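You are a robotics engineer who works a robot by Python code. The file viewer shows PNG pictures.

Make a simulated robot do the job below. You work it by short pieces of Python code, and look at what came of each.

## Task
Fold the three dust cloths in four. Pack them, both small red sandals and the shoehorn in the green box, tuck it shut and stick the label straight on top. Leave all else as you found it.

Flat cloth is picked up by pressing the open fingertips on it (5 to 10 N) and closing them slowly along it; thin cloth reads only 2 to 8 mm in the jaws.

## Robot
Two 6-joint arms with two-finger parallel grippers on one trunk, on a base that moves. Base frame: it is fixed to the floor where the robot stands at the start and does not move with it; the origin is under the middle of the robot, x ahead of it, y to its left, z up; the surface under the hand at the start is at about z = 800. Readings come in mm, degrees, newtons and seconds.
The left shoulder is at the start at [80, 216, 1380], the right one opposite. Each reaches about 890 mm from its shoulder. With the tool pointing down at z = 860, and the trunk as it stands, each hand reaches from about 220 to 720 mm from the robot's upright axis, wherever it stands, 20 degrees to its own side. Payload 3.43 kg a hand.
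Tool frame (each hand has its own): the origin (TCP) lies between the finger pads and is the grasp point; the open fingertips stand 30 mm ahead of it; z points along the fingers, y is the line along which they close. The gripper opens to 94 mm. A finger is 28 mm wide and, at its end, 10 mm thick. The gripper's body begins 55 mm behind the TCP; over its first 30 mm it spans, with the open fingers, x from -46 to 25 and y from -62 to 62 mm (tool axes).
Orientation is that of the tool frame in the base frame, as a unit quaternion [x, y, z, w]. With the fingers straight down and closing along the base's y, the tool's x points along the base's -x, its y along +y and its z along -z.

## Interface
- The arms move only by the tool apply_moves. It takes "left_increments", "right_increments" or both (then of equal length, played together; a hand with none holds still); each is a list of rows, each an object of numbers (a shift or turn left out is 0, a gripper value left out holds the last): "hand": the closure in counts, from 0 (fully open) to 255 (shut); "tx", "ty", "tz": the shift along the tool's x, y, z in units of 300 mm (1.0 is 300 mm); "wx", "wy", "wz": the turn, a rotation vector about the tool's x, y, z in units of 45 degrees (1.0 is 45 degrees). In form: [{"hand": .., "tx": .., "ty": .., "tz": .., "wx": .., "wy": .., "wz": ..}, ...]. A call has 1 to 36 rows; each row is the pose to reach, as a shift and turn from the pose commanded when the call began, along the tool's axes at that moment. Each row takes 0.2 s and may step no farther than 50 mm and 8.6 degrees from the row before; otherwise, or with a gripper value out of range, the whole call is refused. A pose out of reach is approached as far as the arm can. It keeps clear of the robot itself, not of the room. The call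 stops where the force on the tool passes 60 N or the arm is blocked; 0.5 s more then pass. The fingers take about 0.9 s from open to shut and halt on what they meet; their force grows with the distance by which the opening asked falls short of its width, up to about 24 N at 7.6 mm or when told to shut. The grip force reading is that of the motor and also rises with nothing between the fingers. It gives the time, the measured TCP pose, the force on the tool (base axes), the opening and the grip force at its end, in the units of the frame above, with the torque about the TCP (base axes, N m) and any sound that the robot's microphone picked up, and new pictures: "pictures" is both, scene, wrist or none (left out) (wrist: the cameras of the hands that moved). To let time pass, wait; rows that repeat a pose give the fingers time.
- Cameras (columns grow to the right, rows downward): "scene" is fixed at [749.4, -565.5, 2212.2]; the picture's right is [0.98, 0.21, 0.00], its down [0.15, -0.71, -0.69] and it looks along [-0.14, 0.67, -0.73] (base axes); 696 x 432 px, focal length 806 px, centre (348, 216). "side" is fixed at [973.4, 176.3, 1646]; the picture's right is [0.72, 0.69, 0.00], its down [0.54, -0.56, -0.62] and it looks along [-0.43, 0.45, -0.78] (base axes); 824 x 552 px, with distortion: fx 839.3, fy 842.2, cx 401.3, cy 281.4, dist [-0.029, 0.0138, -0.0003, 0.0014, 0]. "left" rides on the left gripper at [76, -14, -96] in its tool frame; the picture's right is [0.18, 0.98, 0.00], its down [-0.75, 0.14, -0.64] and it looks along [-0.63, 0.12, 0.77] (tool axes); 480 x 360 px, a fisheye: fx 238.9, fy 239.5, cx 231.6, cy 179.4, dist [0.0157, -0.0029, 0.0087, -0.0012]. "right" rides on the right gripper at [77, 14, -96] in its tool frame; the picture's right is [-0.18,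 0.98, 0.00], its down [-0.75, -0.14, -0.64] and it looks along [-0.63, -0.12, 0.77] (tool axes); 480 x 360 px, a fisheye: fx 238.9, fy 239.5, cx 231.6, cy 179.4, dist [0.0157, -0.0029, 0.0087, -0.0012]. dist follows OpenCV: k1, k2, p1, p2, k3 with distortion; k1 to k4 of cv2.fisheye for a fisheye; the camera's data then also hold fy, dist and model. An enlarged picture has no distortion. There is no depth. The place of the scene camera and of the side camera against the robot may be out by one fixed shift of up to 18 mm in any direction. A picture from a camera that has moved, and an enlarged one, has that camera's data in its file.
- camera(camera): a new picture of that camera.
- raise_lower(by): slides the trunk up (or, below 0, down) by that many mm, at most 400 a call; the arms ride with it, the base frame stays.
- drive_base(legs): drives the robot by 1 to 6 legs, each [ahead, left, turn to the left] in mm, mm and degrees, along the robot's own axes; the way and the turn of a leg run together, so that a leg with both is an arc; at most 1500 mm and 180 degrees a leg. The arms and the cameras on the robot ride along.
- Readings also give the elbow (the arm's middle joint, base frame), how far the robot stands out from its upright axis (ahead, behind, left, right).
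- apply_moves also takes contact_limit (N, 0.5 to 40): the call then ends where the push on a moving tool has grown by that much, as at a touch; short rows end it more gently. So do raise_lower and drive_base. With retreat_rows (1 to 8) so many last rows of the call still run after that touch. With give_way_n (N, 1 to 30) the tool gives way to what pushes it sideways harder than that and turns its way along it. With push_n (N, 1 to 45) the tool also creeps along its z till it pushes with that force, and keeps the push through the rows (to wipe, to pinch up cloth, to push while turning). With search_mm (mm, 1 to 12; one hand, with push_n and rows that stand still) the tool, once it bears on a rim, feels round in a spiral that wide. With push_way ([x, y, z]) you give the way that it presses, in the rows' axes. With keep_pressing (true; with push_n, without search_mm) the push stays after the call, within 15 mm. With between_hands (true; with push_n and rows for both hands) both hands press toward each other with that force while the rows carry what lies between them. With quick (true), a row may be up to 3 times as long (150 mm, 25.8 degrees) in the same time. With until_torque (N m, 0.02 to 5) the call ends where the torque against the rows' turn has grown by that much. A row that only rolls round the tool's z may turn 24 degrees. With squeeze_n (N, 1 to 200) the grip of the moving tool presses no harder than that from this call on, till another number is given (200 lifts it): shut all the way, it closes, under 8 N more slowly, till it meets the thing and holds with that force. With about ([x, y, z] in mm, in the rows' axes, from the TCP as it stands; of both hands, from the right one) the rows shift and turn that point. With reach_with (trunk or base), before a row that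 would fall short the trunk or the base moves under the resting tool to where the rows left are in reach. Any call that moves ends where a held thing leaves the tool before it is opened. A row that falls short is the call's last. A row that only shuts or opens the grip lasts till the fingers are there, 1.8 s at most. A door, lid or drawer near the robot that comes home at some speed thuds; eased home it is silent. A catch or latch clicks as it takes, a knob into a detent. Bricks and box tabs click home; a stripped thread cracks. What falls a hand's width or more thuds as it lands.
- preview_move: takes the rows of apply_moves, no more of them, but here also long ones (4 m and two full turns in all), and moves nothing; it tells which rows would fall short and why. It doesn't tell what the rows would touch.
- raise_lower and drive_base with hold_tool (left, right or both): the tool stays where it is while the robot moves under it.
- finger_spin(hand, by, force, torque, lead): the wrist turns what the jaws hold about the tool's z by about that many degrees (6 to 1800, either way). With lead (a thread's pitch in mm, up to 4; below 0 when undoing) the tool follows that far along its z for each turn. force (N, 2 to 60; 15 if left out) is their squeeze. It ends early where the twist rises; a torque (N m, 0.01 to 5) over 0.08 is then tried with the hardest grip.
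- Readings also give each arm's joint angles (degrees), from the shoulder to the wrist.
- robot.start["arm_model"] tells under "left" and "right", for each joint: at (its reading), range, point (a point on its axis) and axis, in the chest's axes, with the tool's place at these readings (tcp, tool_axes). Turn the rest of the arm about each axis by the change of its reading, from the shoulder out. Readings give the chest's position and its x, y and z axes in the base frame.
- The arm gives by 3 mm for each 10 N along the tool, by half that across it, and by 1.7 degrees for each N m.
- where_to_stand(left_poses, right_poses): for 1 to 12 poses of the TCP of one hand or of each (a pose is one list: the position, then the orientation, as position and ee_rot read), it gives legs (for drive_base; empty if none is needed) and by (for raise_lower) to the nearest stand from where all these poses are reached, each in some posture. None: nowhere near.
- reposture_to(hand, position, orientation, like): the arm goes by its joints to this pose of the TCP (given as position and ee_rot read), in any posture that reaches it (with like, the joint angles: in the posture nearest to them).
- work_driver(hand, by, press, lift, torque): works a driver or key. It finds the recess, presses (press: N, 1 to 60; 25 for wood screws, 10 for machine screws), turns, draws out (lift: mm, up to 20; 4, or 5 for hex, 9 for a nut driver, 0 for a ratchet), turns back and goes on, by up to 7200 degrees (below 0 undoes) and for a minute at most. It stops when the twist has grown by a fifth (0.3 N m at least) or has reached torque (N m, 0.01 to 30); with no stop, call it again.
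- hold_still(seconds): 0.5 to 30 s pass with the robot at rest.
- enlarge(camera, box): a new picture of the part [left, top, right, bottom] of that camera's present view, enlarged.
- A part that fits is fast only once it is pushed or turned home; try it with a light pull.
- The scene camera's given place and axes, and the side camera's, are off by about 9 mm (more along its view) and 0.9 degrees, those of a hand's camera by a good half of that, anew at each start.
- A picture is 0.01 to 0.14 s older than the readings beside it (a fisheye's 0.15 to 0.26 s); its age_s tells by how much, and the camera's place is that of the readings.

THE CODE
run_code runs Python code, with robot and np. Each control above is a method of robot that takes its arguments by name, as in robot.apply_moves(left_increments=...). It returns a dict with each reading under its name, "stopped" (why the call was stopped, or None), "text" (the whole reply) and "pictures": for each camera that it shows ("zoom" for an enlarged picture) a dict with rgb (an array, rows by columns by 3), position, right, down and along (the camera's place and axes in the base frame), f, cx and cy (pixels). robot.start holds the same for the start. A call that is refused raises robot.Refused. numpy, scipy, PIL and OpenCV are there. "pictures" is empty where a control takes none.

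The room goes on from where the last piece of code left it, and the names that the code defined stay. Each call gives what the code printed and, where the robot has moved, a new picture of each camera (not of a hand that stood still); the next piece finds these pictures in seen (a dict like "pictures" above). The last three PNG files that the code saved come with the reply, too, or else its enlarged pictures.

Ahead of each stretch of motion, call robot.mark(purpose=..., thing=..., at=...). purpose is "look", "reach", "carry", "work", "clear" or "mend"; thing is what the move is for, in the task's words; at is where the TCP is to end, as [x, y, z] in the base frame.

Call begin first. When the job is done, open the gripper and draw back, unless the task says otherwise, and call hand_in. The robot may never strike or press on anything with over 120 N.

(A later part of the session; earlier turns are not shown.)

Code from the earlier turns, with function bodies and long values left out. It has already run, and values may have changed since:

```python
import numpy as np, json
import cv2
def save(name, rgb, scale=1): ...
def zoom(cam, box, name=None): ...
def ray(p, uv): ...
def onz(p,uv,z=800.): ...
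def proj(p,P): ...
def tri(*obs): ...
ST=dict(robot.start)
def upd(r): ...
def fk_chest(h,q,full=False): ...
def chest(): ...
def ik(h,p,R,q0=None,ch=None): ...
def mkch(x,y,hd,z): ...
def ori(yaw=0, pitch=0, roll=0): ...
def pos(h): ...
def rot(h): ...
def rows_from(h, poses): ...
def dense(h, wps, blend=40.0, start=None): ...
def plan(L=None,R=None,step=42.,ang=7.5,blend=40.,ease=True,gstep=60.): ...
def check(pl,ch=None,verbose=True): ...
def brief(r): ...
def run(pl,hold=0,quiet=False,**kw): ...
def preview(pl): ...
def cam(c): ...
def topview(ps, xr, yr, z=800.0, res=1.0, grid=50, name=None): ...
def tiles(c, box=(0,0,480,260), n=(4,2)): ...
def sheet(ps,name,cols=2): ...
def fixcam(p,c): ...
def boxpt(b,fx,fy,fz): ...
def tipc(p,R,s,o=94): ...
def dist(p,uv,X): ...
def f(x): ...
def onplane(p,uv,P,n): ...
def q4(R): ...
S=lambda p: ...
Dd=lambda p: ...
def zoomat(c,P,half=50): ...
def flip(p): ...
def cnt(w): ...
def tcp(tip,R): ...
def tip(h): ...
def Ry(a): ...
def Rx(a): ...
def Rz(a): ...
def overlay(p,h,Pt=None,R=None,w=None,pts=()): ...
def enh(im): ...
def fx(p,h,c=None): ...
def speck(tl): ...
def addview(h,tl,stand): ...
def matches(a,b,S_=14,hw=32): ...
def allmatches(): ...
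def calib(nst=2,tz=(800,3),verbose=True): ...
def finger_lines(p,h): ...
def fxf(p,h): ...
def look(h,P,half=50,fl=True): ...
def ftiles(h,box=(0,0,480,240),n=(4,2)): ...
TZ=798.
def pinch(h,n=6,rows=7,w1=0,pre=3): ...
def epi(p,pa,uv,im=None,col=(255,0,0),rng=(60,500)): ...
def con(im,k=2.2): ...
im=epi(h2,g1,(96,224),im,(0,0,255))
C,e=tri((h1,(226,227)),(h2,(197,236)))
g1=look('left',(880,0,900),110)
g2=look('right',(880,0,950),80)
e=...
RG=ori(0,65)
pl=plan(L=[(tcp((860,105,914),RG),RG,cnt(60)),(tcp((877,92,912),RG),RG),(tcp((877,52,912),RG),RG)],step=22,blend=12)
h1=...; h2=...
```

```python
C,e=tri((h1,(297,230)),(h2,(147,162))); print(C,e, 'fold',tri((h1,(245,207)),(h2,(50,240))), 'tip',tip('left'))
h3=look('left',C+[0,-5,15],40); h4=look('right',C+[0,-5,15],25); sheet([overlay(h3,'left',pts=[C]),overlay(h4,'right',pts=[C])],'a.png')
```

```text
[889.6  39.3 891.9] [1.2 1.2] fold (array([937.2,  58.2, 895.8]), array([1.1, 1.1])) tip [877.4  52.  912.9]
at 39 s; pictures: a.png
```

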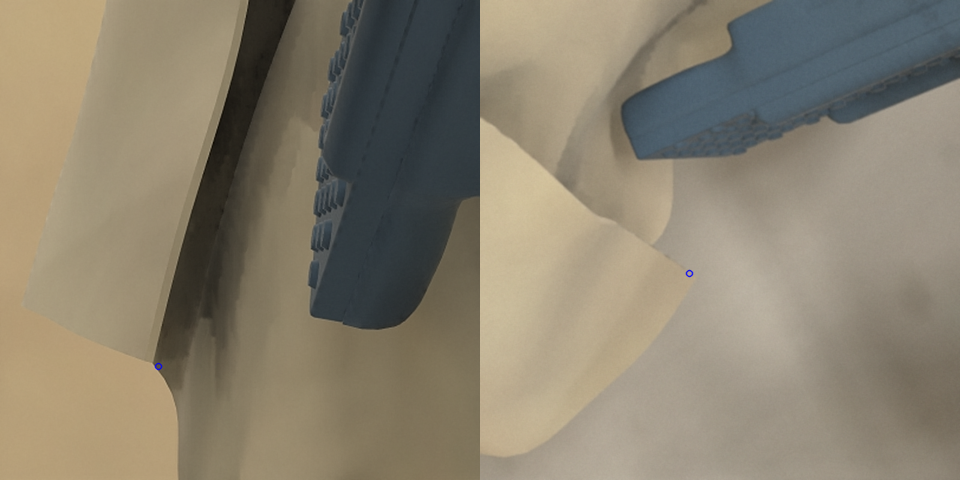

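```python
pl=plan(L=[(tcp((906,55,903),RG),RG,cnt(56))],step=10)
r=run(pl,hold=2)
h3=look('left',C+[8,0,15],65); h4=look('right',C+[8,0,15],28); sheet([con(h3,1.6),con(h4,1.6)],'a.png')
```

```text
t=40.9 stopped=None
  left [878.4, 55.5, 915.4] F [0.3, -0.1, 1.6] open 56.7 grip 0.0
  right [870.4, 0.5, 1165.0] F [0.2, 0.3, 1.2] open 2.1 grip 24.1
at 41 s; pictures: scene, left, side, a.png
```

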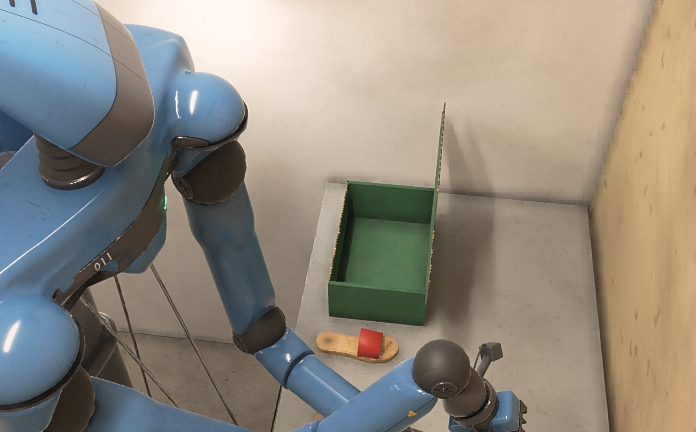

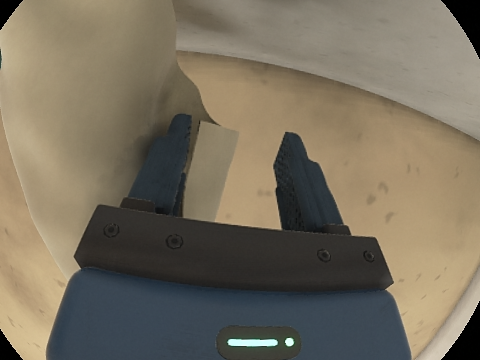

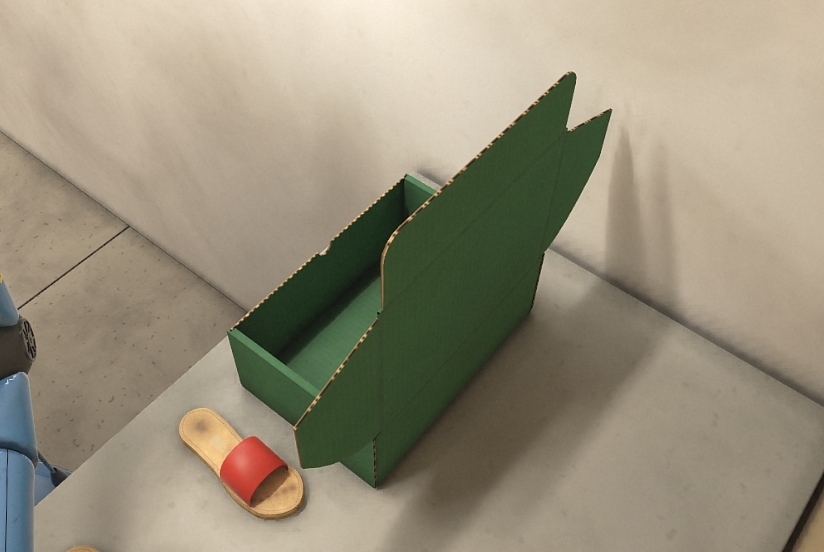

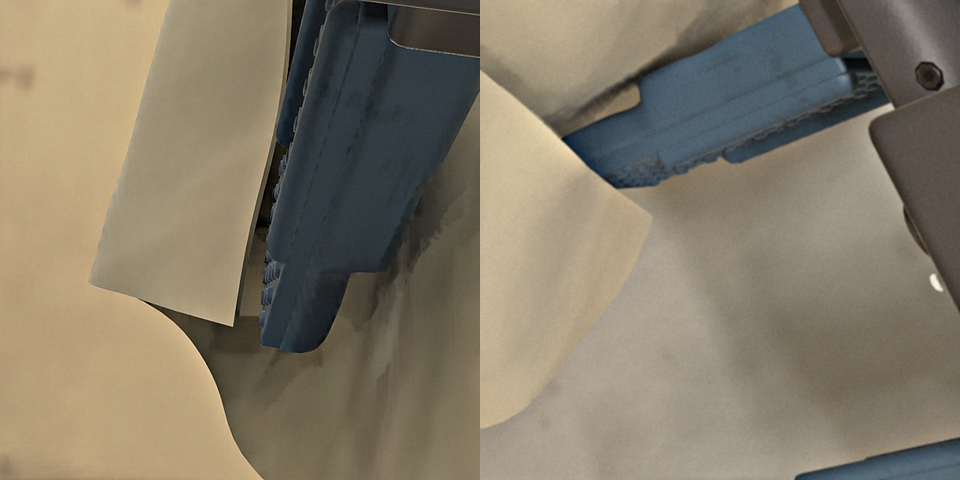

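```python
C,e=tri((h3,(234,327)),(h4,(172,216))); print(C,e,'in tool',rot('left').T@(C-pos('left')))
d=rot('left').T@(C-pos('left'))
adv=float(np.clip(d[2]-10,0,12))
p1=pos('left')+rot('left')@np.array([0,0,adv]); p2=p1+[0,-18,0]
pl=plan(L=[(p1,RG,cnt(54)),(p2,RG,cnt(14))],step=8,gstep=30,blend=0,ease=False); pl['left']+=[(p2,RG,255)]
r=run(pl,hold=1)
h3=look('left',tip('left'),70); h4=look('right',tip('left'),35); sheet([con(h3,1.6),con(h4,1.6)],'a.png')
```

```text
[901.4  34.8 891.9] [0.4 0.4] in tool [ 11.5 -20.9  30.7]
t=44.1 stopped=None
  left [889.5, 37.4, 910.4] F [1.4, 2.7, -0.3] open 2.1 grip 24.1
  right [870.5, 0.5, 1165.0] F [0.3, 0.3, 1.1] open 2.1 grip 23.9
at 44 s; pictures: scene, left, side, a.png
```

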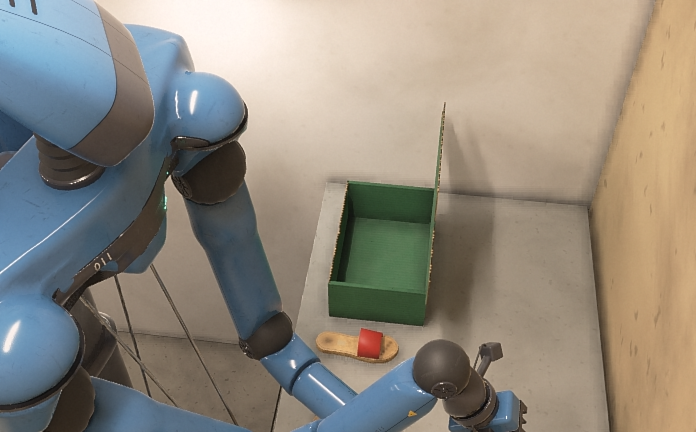

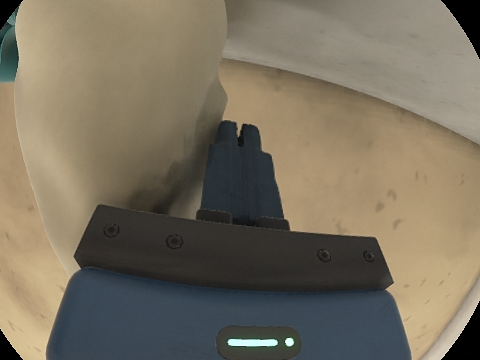

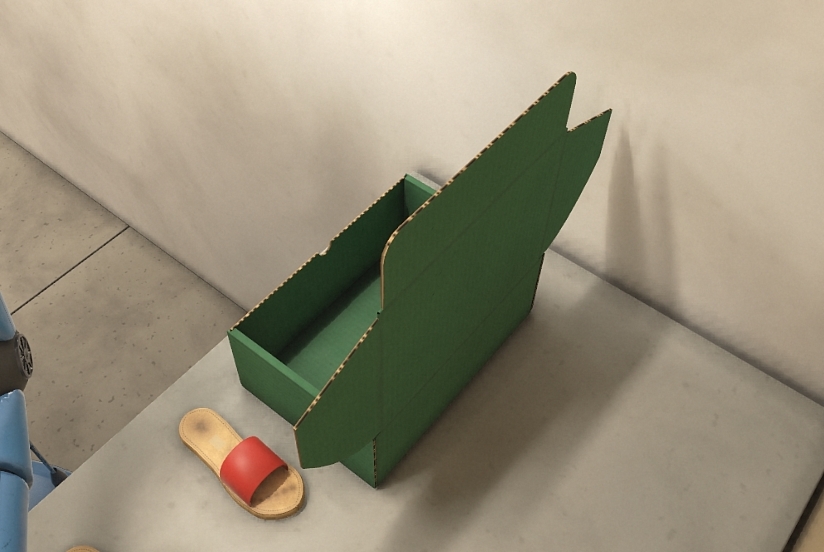

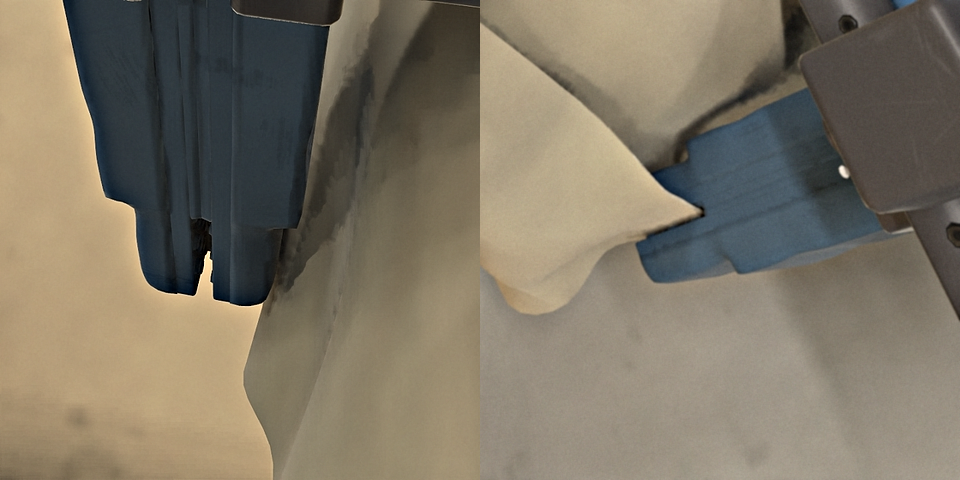

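```python
RS=Ry(35)@ori(-90)
pl=plan(L=[(tcp((900,150,980),Ry(52)@ori(-40)),Ry(52)@ori(-40)),(tcp((880,240,1110),RS),RS)],R=[(tcp((885,0,1135),RS),RS),(tcp((880,5,1110),RS),RS)],blend=80,step=30)
print([round(np.linalg.norm((a[0]+30*a[1][:,2])-(b[0]+30*b[1][:,2]))) for a,b in zip(pl['left'],pl['right'])])
if check(pl):
    robot.mark(purpose='work',thing='cream dust cloth',at=[863,240,1135])
    r=run(pl,hold=3)
    g1=look('left',(880,120,980),130); g2=look('right',(880,100,950),110); sheet([g1,g2],'a.png')
    save('b.png',zoom('scene',[400,280,600,432])['rgb'])
```

```text
[241, 231, 223, 217, 212, 209, 206, 205, 205, 207, 212, 219, 229, 235]
left 14 rows; worst ik err 0.0 
   qmin [ -22.6    4.6    0.    86.   -42.8 -110.5  -88.6] qmax [  5.9  23.3   0.  122.1  -1.3 -41.9  46.1] 
   qend [   5.9   23.3    0.   122.1   -1.4 -110.5  -88.6]
right 14 rows; worst ik err 0.0 
   qmin [ -29.6   34.2    0.   101.3  -12.4 -105.5  103.6] qmax [ -28.8   37.9    0.   101.6  -12.  -102.4  105.2] 
   qend [ -29.6   34.2    0.   101.5  -12.4 -102.4  105.2]
t=48.0 stopped=None
  left [863.3, 239.5, 1134.7] F [0.9, -1.6, 1.8] open 2.1 grip 24.4
  right [862.1, 4.5, 1134.6] F [0.8, 1.9, 2.1] open 2.1 grip 24.4
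at 49 s; pictures: scene, right, left, side, a.png, b.png
```

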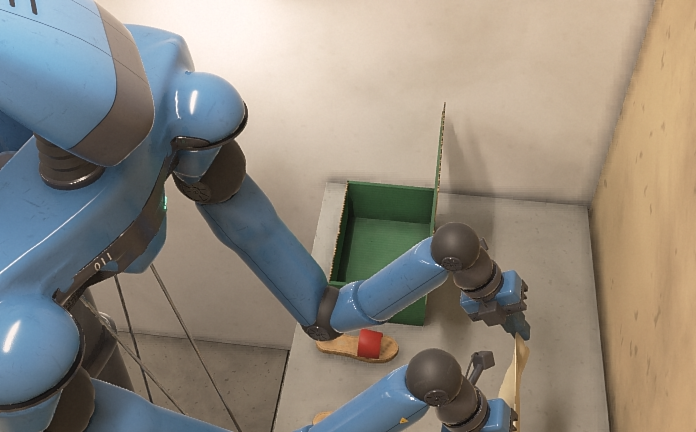

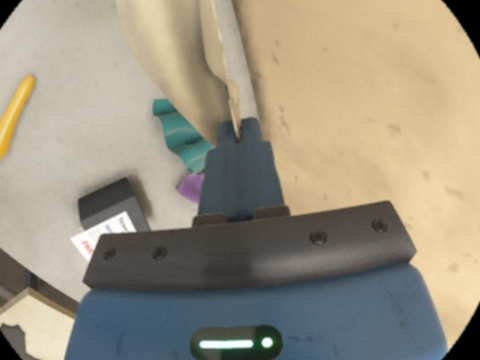

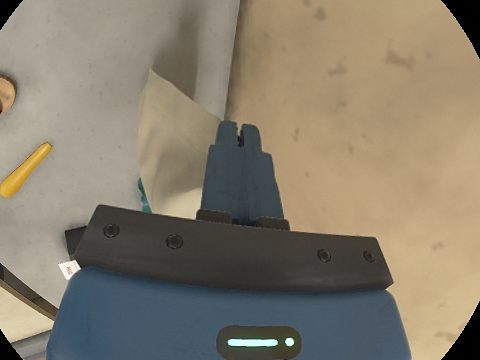

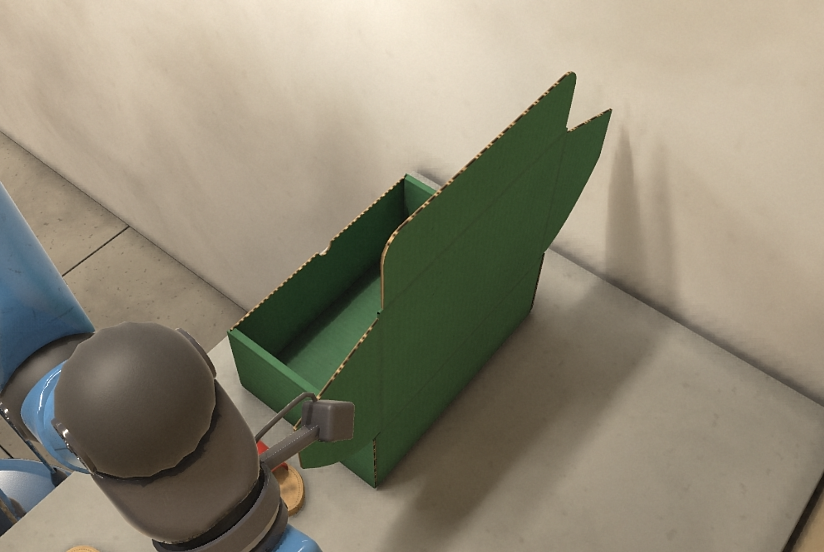

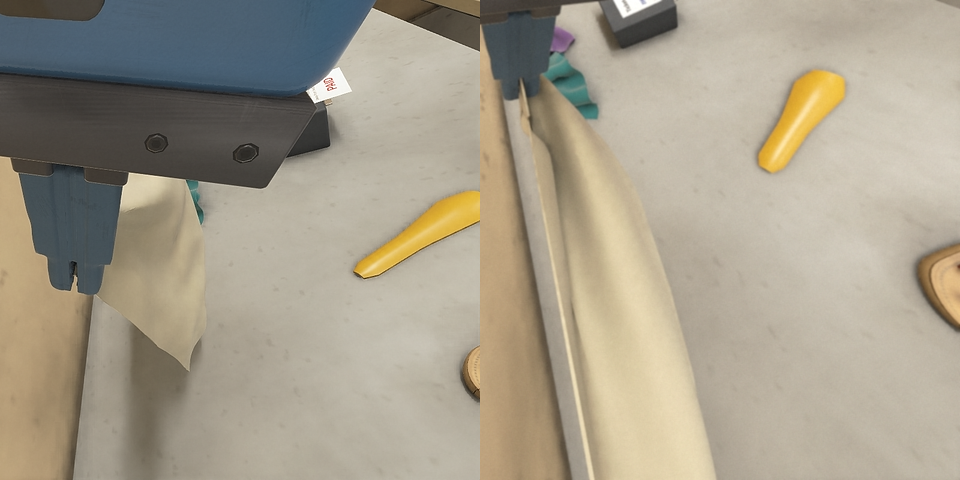

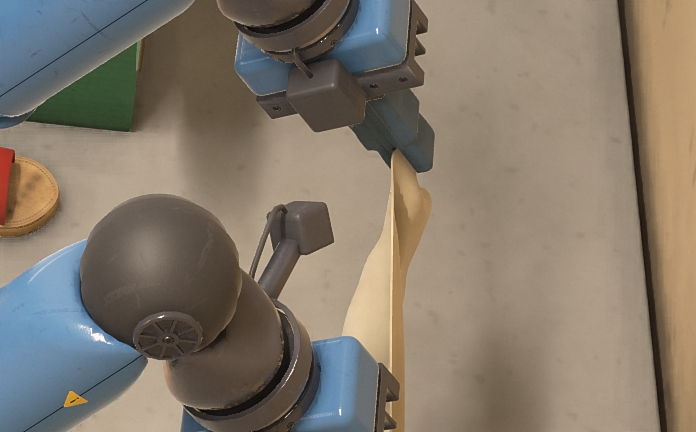

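```python
w2=flip(fx(zoom('right',[90,0,290,20]),'right')); w1=look('left',(880,150,880),70)
sheet([con(w1,1.6),con(w2,1.6)],'a.png')
print(onplane(g1,(189,370),np.array([880,0,0.]),np.array([1.,0,0])))
```

```text
[880.  243.2 957.5]
at 50 s; pictures: a.png
```

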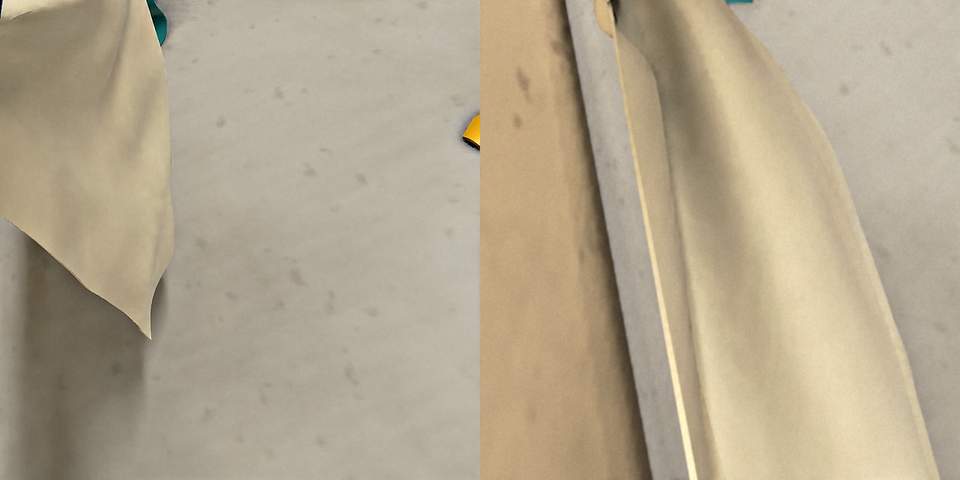

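```python
for z in (820,840,860,880):
    print(z,'L corner',onz(w1,(150,339),z),'L bottom edge',[onz(w1,u,z)[:2] for u in [(174,245),(166,80),(145,0)]],'R edge',[onz(w2,u,z)[:2] for u in [(290,50),(345,135),(400,300),(458,478)]])
s3=S(zoom('scene',[470,320,570,432]))
im=np.ascontiguousarray(s3['rgb']).copy(); im=epi(s3,w1,(150,339),im)
w3=flip(fx(zoom('right',[0,0,360,10]),'right')); im2=epi(w3,w1,(150,339))
sheet([im,im2],'a.png')
```

```text
820 L corner [919.4 206.  820. ] L bottom edge [array([900.1, 147.8]), array([894.7,  10.9]), array([906.2, -86.1])] R edge [array([900.5,   7.5]), array([886.6,  71.8]), array([896.3, 156.4]), array([904.4, 221.3])]
840 L corner [913.  211.8 840. ] L bottom edge [array([894.7, 156.6]), array([889.6,  26.8]), array([900.5, -65.3])] R edge [array([896.1,  11.2]), array([883. ,  72.3]), array([892.2, 152.7]), array([899.9, 214.3])]
860 L corner [906.6 217.6 860. ] L bottom edge [array([889.3, 165.4]), array([884.4,  42.6]), array([894.8, -44.4])] R edge [array([891.8,  14.9]), array([879.4,  72.8]), array([888.1, 149. ]), array([895.4, 207.3])]
880 L corner [900.2 223.4 880. ] L bottom edge [array([883.9, 174.2]), array([879.3,  58.4]), array([889.1, -23.6])] R edge [array([887.5,  18.6]), array([875.7,  73.3]), array([884. , 145.2]), array([890.9, 200.4])]
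at 50 s; pictures: a.png
```

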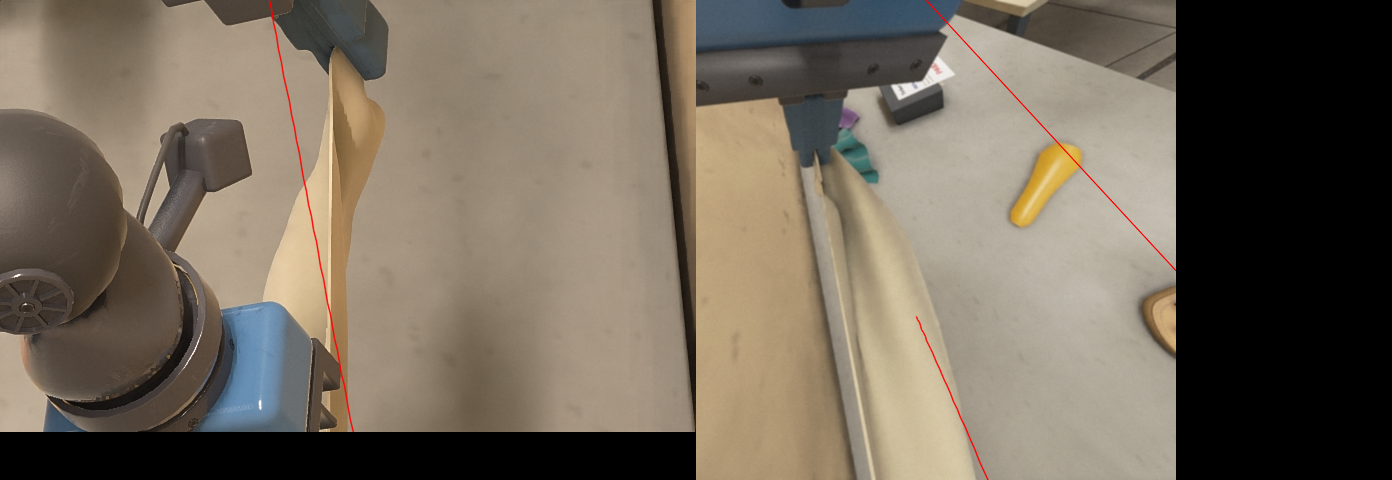

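```python
def both(seq,yl,yr,yawl=-90,yawr=-90):
    L=[];R=[]
    for x,z,pt in seq:
        Rl=Ry(pt)@ori(yawl); Rr=Ry(pt)@ori(yawr)
        L.append((tcp((x,yl,z),Rl),Rl)); R.append((tcp((x,yr,z),Rr),Rr))
    return dict(L=L,R=R)
seq=[(800,1095,36),(748,1068,36),(756,1046,35),(860,1003,33),(968,935,32),(930,900,32),(865,865,30),(830,843,28)]
pl=plan(**both(seq,241,9),step=24,blend=25); check(pl)
for h in pl:
    print([round(ik(h,p,R)[1]) for p,R,g in pl[h]])
```

```text
left 24 rows; worst ik err 0.0 
   qmin [   5.1   -0.     0.    89.1   -2.  -112.6  -88.6] qmax [  6.5  21.8   0.  143.3  -0.9 -74.4 -87.7] 
   qend [  5.9   1.2   0.  101.3  -1.1 -74.4 -87.7]
right 24 rows; worst ik err 0.0 
   qmin [ -37.4   14.4    0.    62.9  -17.4 -107.2  105.4] qmax [-26.8  37.    0.  123.6 -10.4 -68.5 114.1] 
   qend [-31.3  16.9   0.   80.9 -11.2 -72.1 114.1]
[0, 0, 0, 0, 0, 0, 0, 0, 0, 0, 0, 0, 0, 0, 0, 0, 0, 0, 0, 0, 0, 0, 0, 0]
[0, 0, 0, 0, 0, 0, 0, 0, 0, 0, 0, 0, 0, 0, 0, 0, 0, 0, 0, 0, 0, 0, 0, 0]
at 50 s; pictures: none, as the robot has not moved
```

```python
robot.mark(purpose='work',thing='cream dust cloth',at=[952,241,960])
r=run(plan(**both(seq[:5],241,9),step=24,blend=25))
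def wide(h):
    # the hand camera's whole view as enlarged tiles
    return ftiles(h,(0,0,480,260),(4,2))
tl=wide('left'); tr=wide('right')
topview(tl,(700,1020),(-120,330),z=TZ,res=.6,name='a.png'); topview(tr,(700,1020),(-120,330),z=TZ,res=.6,name='b.png')
```

```text
t=53.9 stopped=None
  left [952.5, 240.8, 960.2] F [2.1, 1.3, 1.0] open 2.1 grip 23.3
  right [952.3, 8.6, 960.7] F [-0.4, -1.3, 1.3] open 2.1 grip 23.8
at 54 s; pictures: scene, right, left, side, a.png, b.png
```

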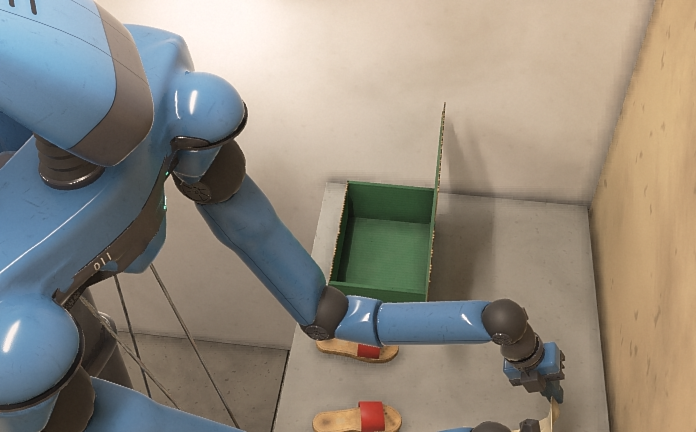

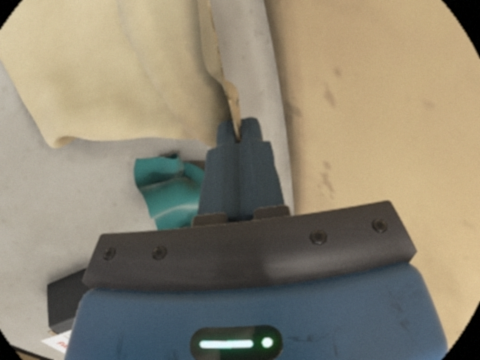

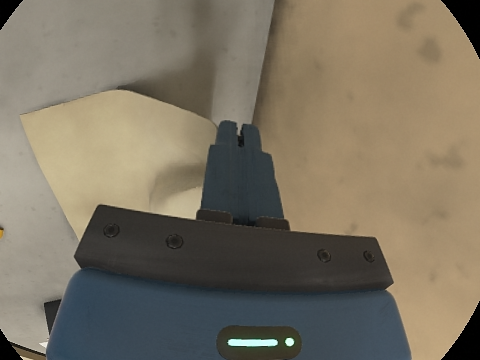

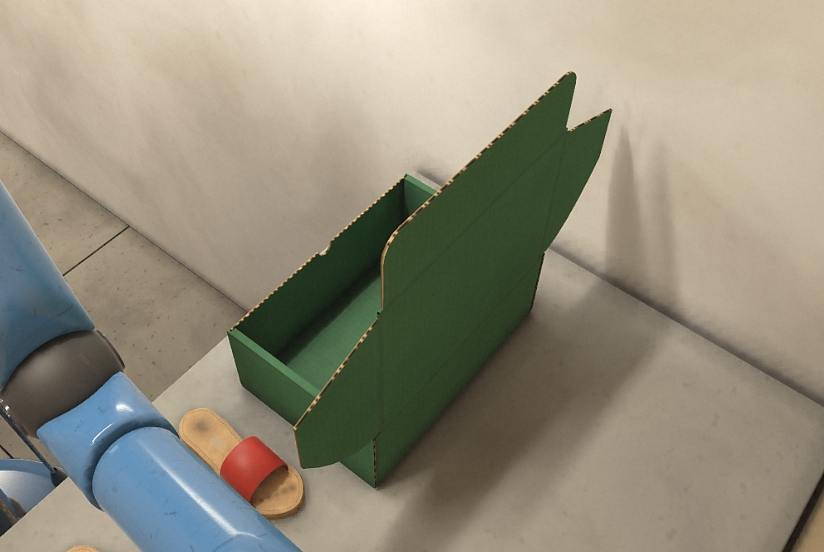

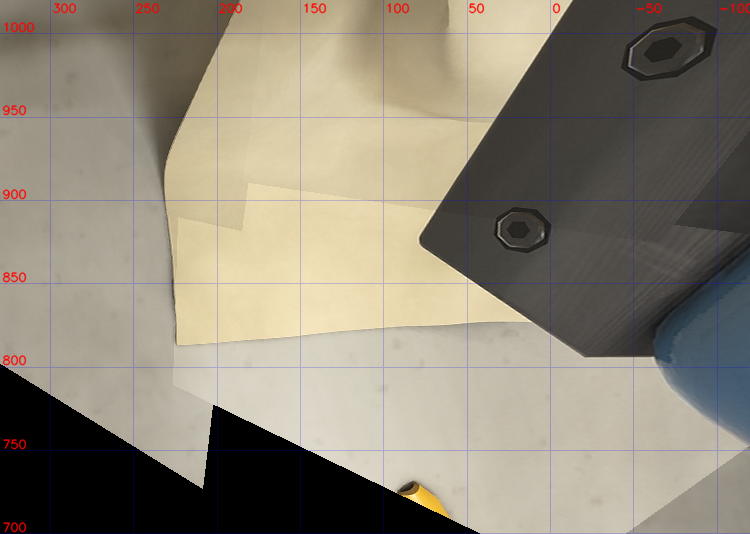

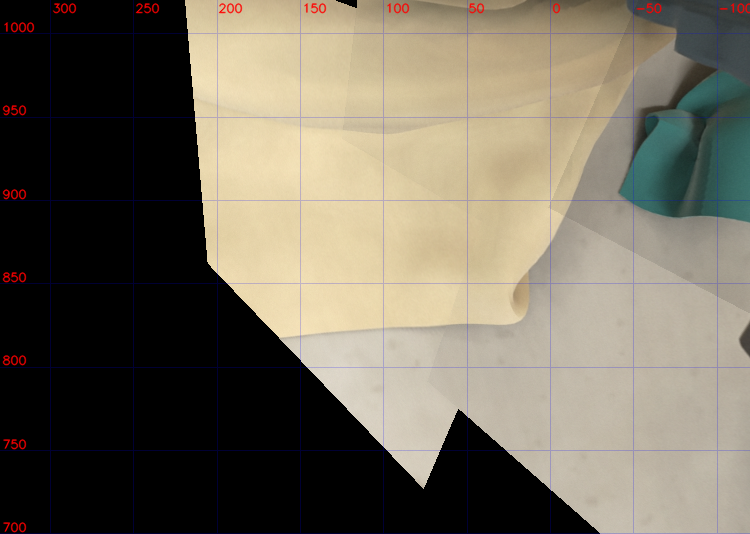

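```python
h1=look('right',(845,10,800),45); h2=look('right',(930,-5,860),90); h3=look('left',(960,200,880),100)
sheet([con(h1,1.6),con(h2,1.6),con(h3,1.6)],'a.png')
```

```text
at 54 s; pictures: a.png
```

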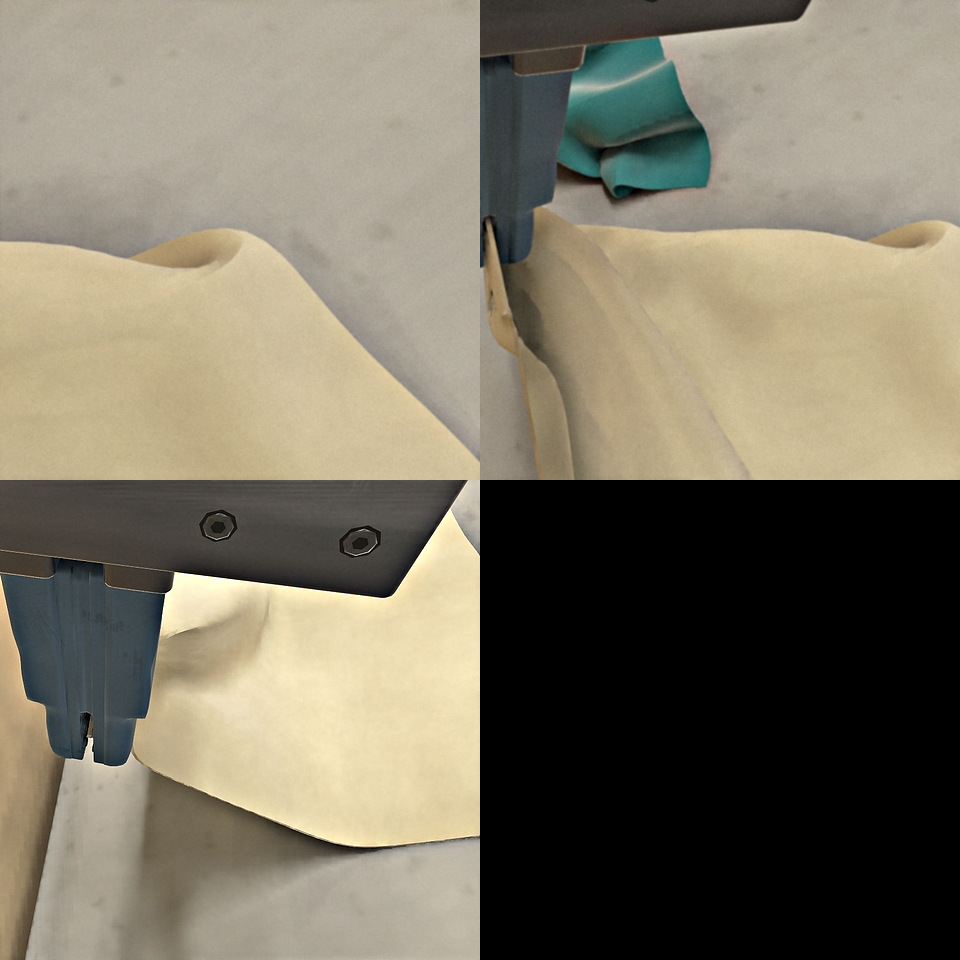

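```python
def pair(seq,yawl=-90,yawr=-90):
    L=[];R=[]
    for tl_,tr_,pt in seq:
        Rl=Ry(pt)@ori(yawl); Rr=Ry(pt)@ori(yawr)
        L.append((tcp(tl_,Rl),Rl)); R.append((tcp(tr_,Rr),Rr))
    return dict(L=L,R=R)
seq=[((945,234,895),(950,2,895),33),((875,226,850),(890,-6,850),35),((820,220,813),(841,-11,813),35)]
pl=plan(**pair(seq,-86,-86),step=20,blend=25)
if check(pl):
    robot.mark(purpose='work',thing='cream dust cloth',at=[803,220,838])
    r=run(pl)
    h1=look('left',(830,215,805),75); h2=look('right',(840,0,805),75); sheet([con(h1,1.5),con(h2,1.5)],'a.png')
```

```text
left 11 rows; worst ik err 0.0 
   qmin [  2.   -4.2   0.   87.2  -4.1 -76.7 -87.3] qmax [  6.2  21.7   0.   99.   -1.2 -60.  -78.9] 
   qend [  2.   -4.2   0.   99.   -4.1 -60.  -78.9]
right 11 rows; worst ik err 0.0 
   qmin [-29.6  13.8   0.   60.2 -14.2 -67.8 106.4] qmax [-26.4  38.    0.   77.3 -10.3 -58.7 111.3] 
   qend [-29.6  13.8   0.   77.3 -14.2 -58.7 111.3]
t=56.7 stopped=None
  left [802.3, 220.4, 837.8] F [2.8, 1.2, 0.1] open 2.1 grip 23.9
  right [823.7, -10.6, 837.6] F [0.9, 0.9, 3.0] open 2.1 grip 23.8
at 57 s; pictures: scene, right, left, side, a.png
```

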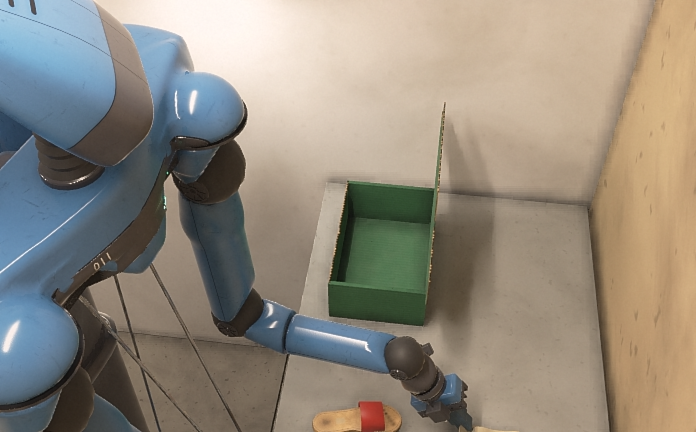

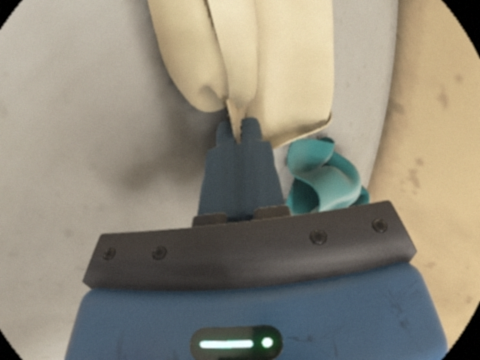

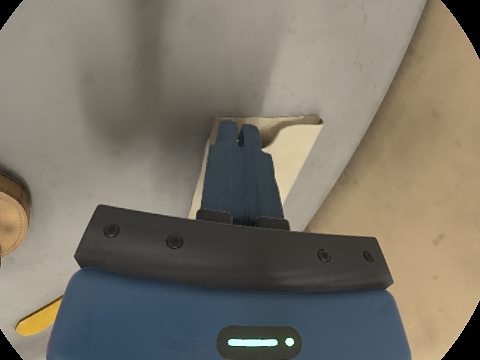

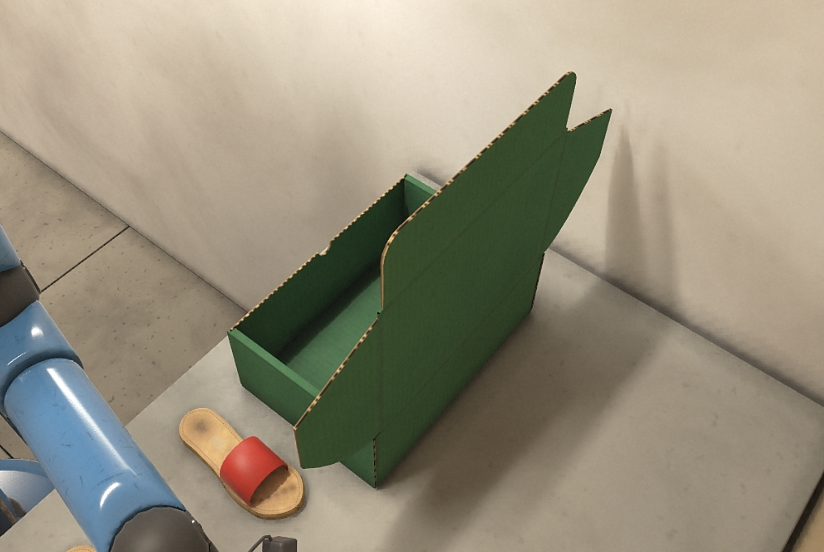

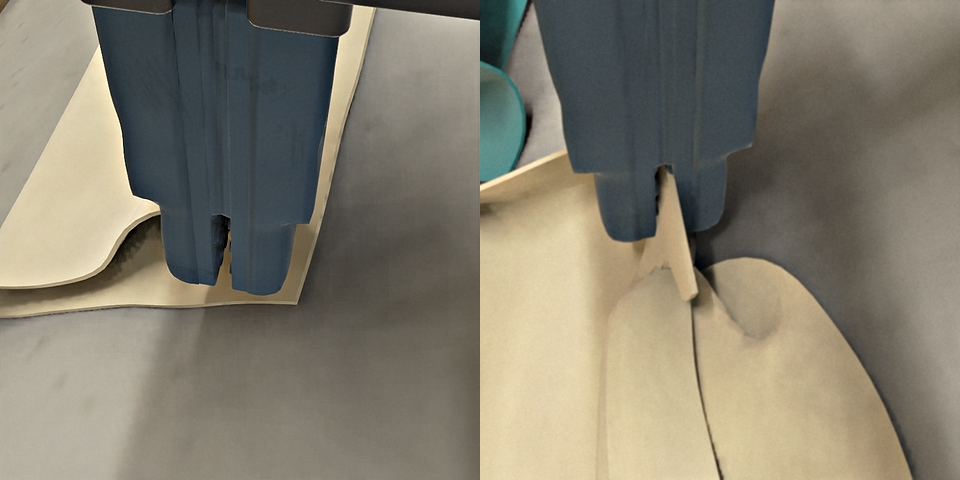

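```python
print('left bottom corner',onz(h1,(298,304),TZ+1),'bottom left edge',onz(h1,(5,318),TZ+1),'top layer edge',onz(h1,(5,288),TZ+6),onz(h1,(100,270),TZ+6),'near edge',onz(h1,(345,120),TZ+1))
print('right: bottom edge',onz(h2,(430,478),TZ+1),onz(h2,(370,345),TZ+1),onz(h2,(270,258),TZ+5),'top edge',onz(h2,(238,478),822),onz(h2,(212,310),822),'A',onz(h2,(212,298),825),'right edge',onz(h2,(5,188),TZ+8),onz(h2,(85,153),TZ+8))
tl=wide('left'); tr=wide('right')
topview(tl,(760,1000),(-80,300),z=TZ+2,res=.5,name='a.png'); topview(tr,(760,1000),(-80,300),z=TZ+2,res=.5,name='b.png')
```

```text
left bottom corner [812.2 231.5 799. ] bottom left edge [919.  228.5 799. ] top layer edge [918.7 221.2 804. ] [876.7 219.4 804. ] near edge [810.5 178.4 799. ]
right: bottom edge [809.1  52.9 799. ] [812.9  31.6 799. ] [827.2  11.4 803. ] top edge [830.   50.5 822. ] [830.9  25.4 822. ] A [828.8  24.7 825. ] right edge [904.5 -35.9 806. ] [874.  -33.8 806. ]
at 57 s; pictures: a.png, b.png
```

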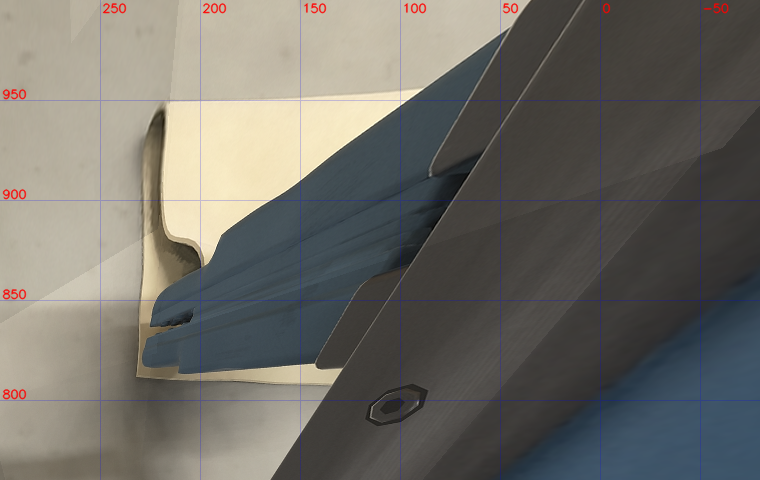

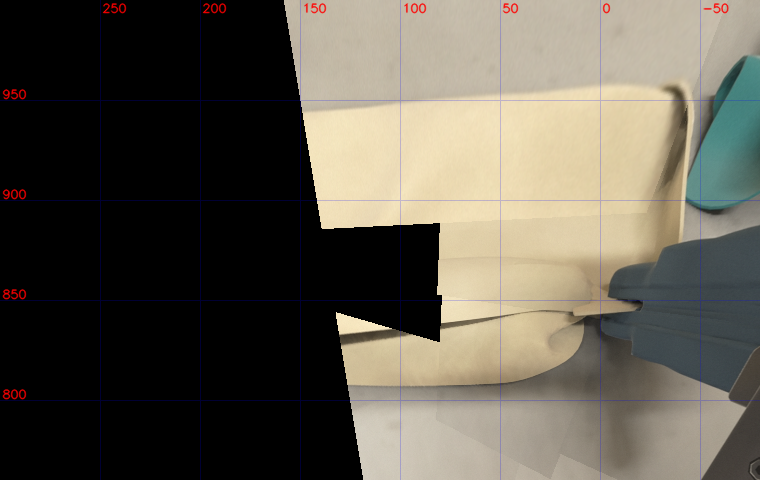

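```python
Rr=Ry(35)@ori(-86)
a=np.array([816,232,812.]); b=np.array([829,1,812.]); zt=Rr[:,2]
pl=plan(L=[(tcp(a,Rr),Rr)],R=[(tcp(b,Rr),Rr)],step=9,ease=False)
pl['left']+=[(tcp(a,Rr),Rr,cnt(16))]*2; pl['right']+=[(tcp(b,Rr),Rr,cnt(16))]*2
r=run(pl,hold=1)
RL=ori(-45,20); RR=ori(30,15)
pl=plan(L=[(tcp(a-35*zt+[0,0,8],Rr),Rr,cnt(24)),((830,200,960),RL,cnt(34))],R=[(tcp(b-35*zt+[0,0,8],Rr),Rr,cnt(24)),((800,-30,980),RR,cnt(34))],step=25,blend=20)
if check(pl):
    robot.mark(purpose='clear',thing='cream dust cloth',at=[830,200,960])
    r=run(pl)
    tl=wide('left'); tr=wide('right')
    topview(tl,(760,1000),(-80,300),z=TZ+2,res=.5,name='a.png'); topview(tr,(760,1000),(-80,300),z=TZ+2,res=.5,name='b.png')
```

```text
t=58.2 stopped=None
  left [799.4, 232.1, 836.6] F [-0.9, 1.3, 0.3] open 15.9 grip 0.0
  right [811.4, 0.6, 836.4] F [-0.3, -1.6, 0.4] open 16.2 grip 0.0
left 19 rows; worst ik err 0.0 
   qmin [   3.7   -7.3    0.   102.4   -2.7 -102.7  -81.5] qmax [  7.4  14.2   0.  109.6  14.2 -61.6 -39.3] 
   qend [   7.4   14.2    0.   103.5   14.2 -102.7  -39.3]
right 19 rows; worst ik err 0.0 
   qmin [ -32.4    9.4    0.    81.9  -15.4 -103.8  -14.4] qmax [-22.3  22.9   0.   97.1   5.3 -61.5 113.4] 
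   qend [ -22.3   22.9    0.    95.4    4.2 -103.8  -14.4]
t=62.6 stopped=None
  left [830.4, 199.9, 960.1] F [0.6, -0.4, -0.9] open 33.0 grip 0.1
  right [800.9, -29.6, 980.0] F [-0.4, 0.0, 0.4] open 33.3 grip 0.1
at 63 s; pictures: scene, right, left, side, a.png, b.png
```

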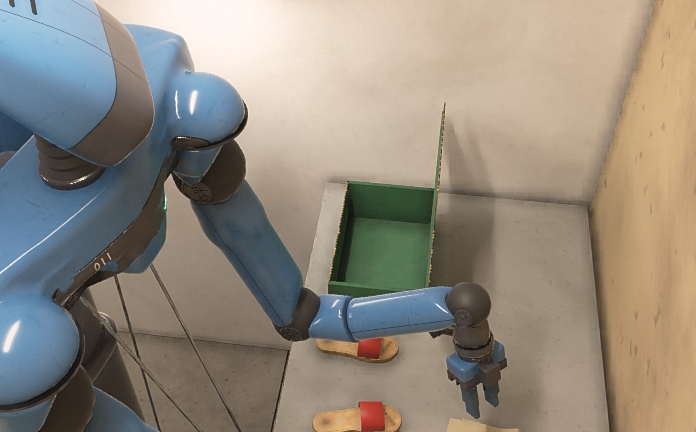

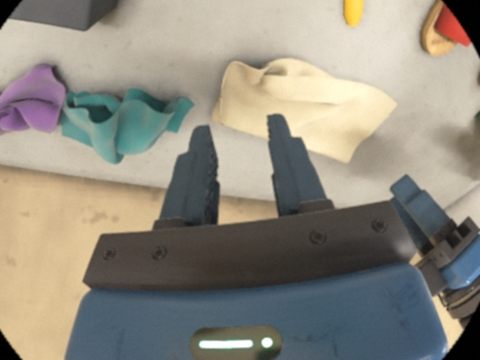

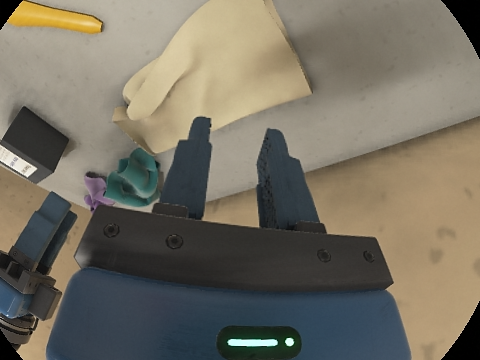

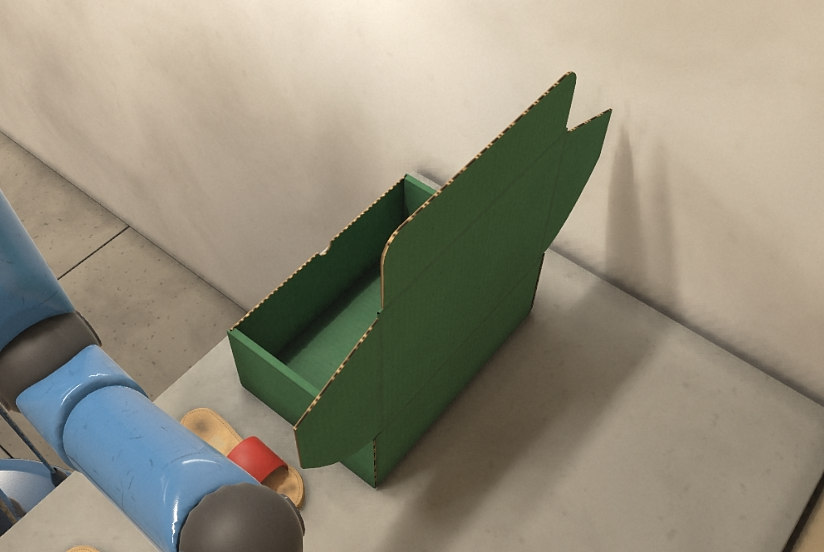

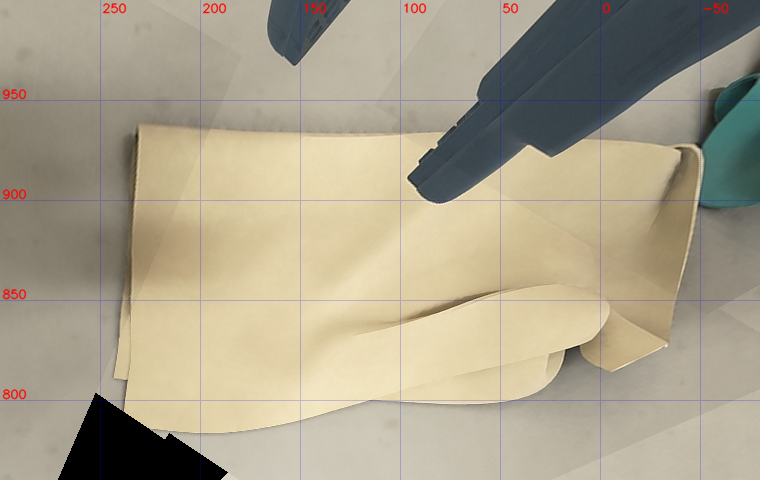

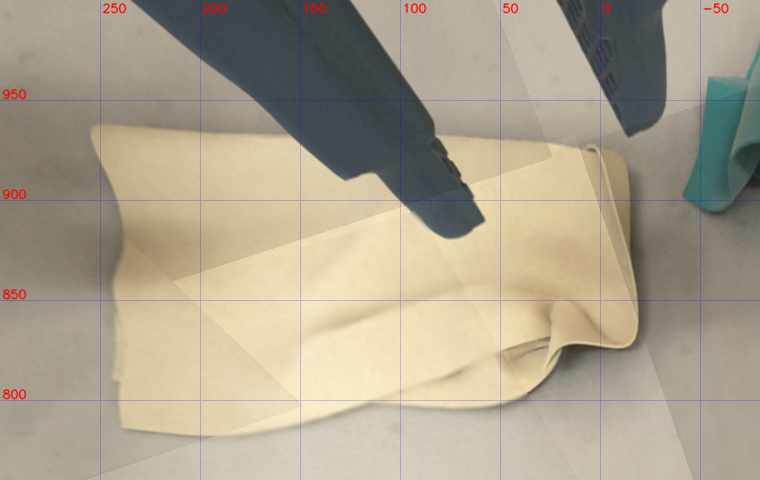

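```python
h1=look('left',(850,15,805),48); h2=look('right',(850,15,805),52); sheet([con(h1,1.7),con(h2,1.7)],'a.png')
h3=look('left',(825,20,805),26); h4=look('right',(825,20,805),28); sheet([con(h3,1.7),con(h4,1.7)],'b.png')
```

```text
at 63 s; pictures: a.png, b.png
```

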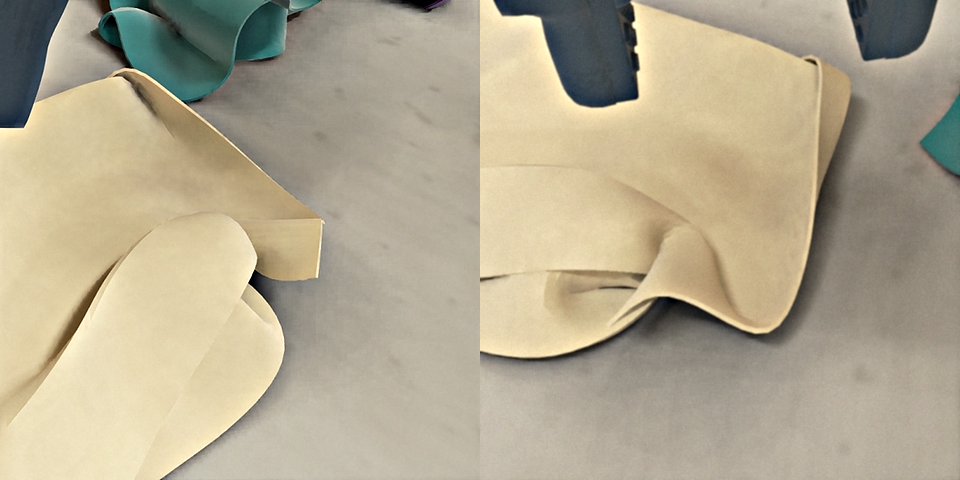

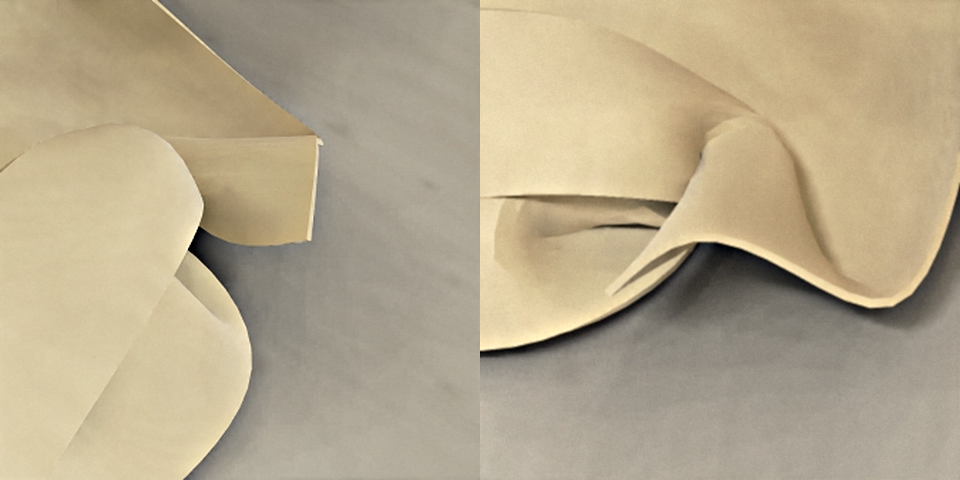

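```python
im=con(h3,3)
for uv,col in [((130,293),(255,0,0)),((228,140),(0,0,255)),((222,242),(0,160,0)),((400,303),(255,0,255))]:
    im=epi(h3,h4,uv,im,col,(150,300))
save('a.png',im,2)
print(h3['position'],h4['position'])
```

```text
[ 745.1  266.8 1027.1] [ 710.1  -70.6 1054.6]
at 63 s; pictures: a.png
```

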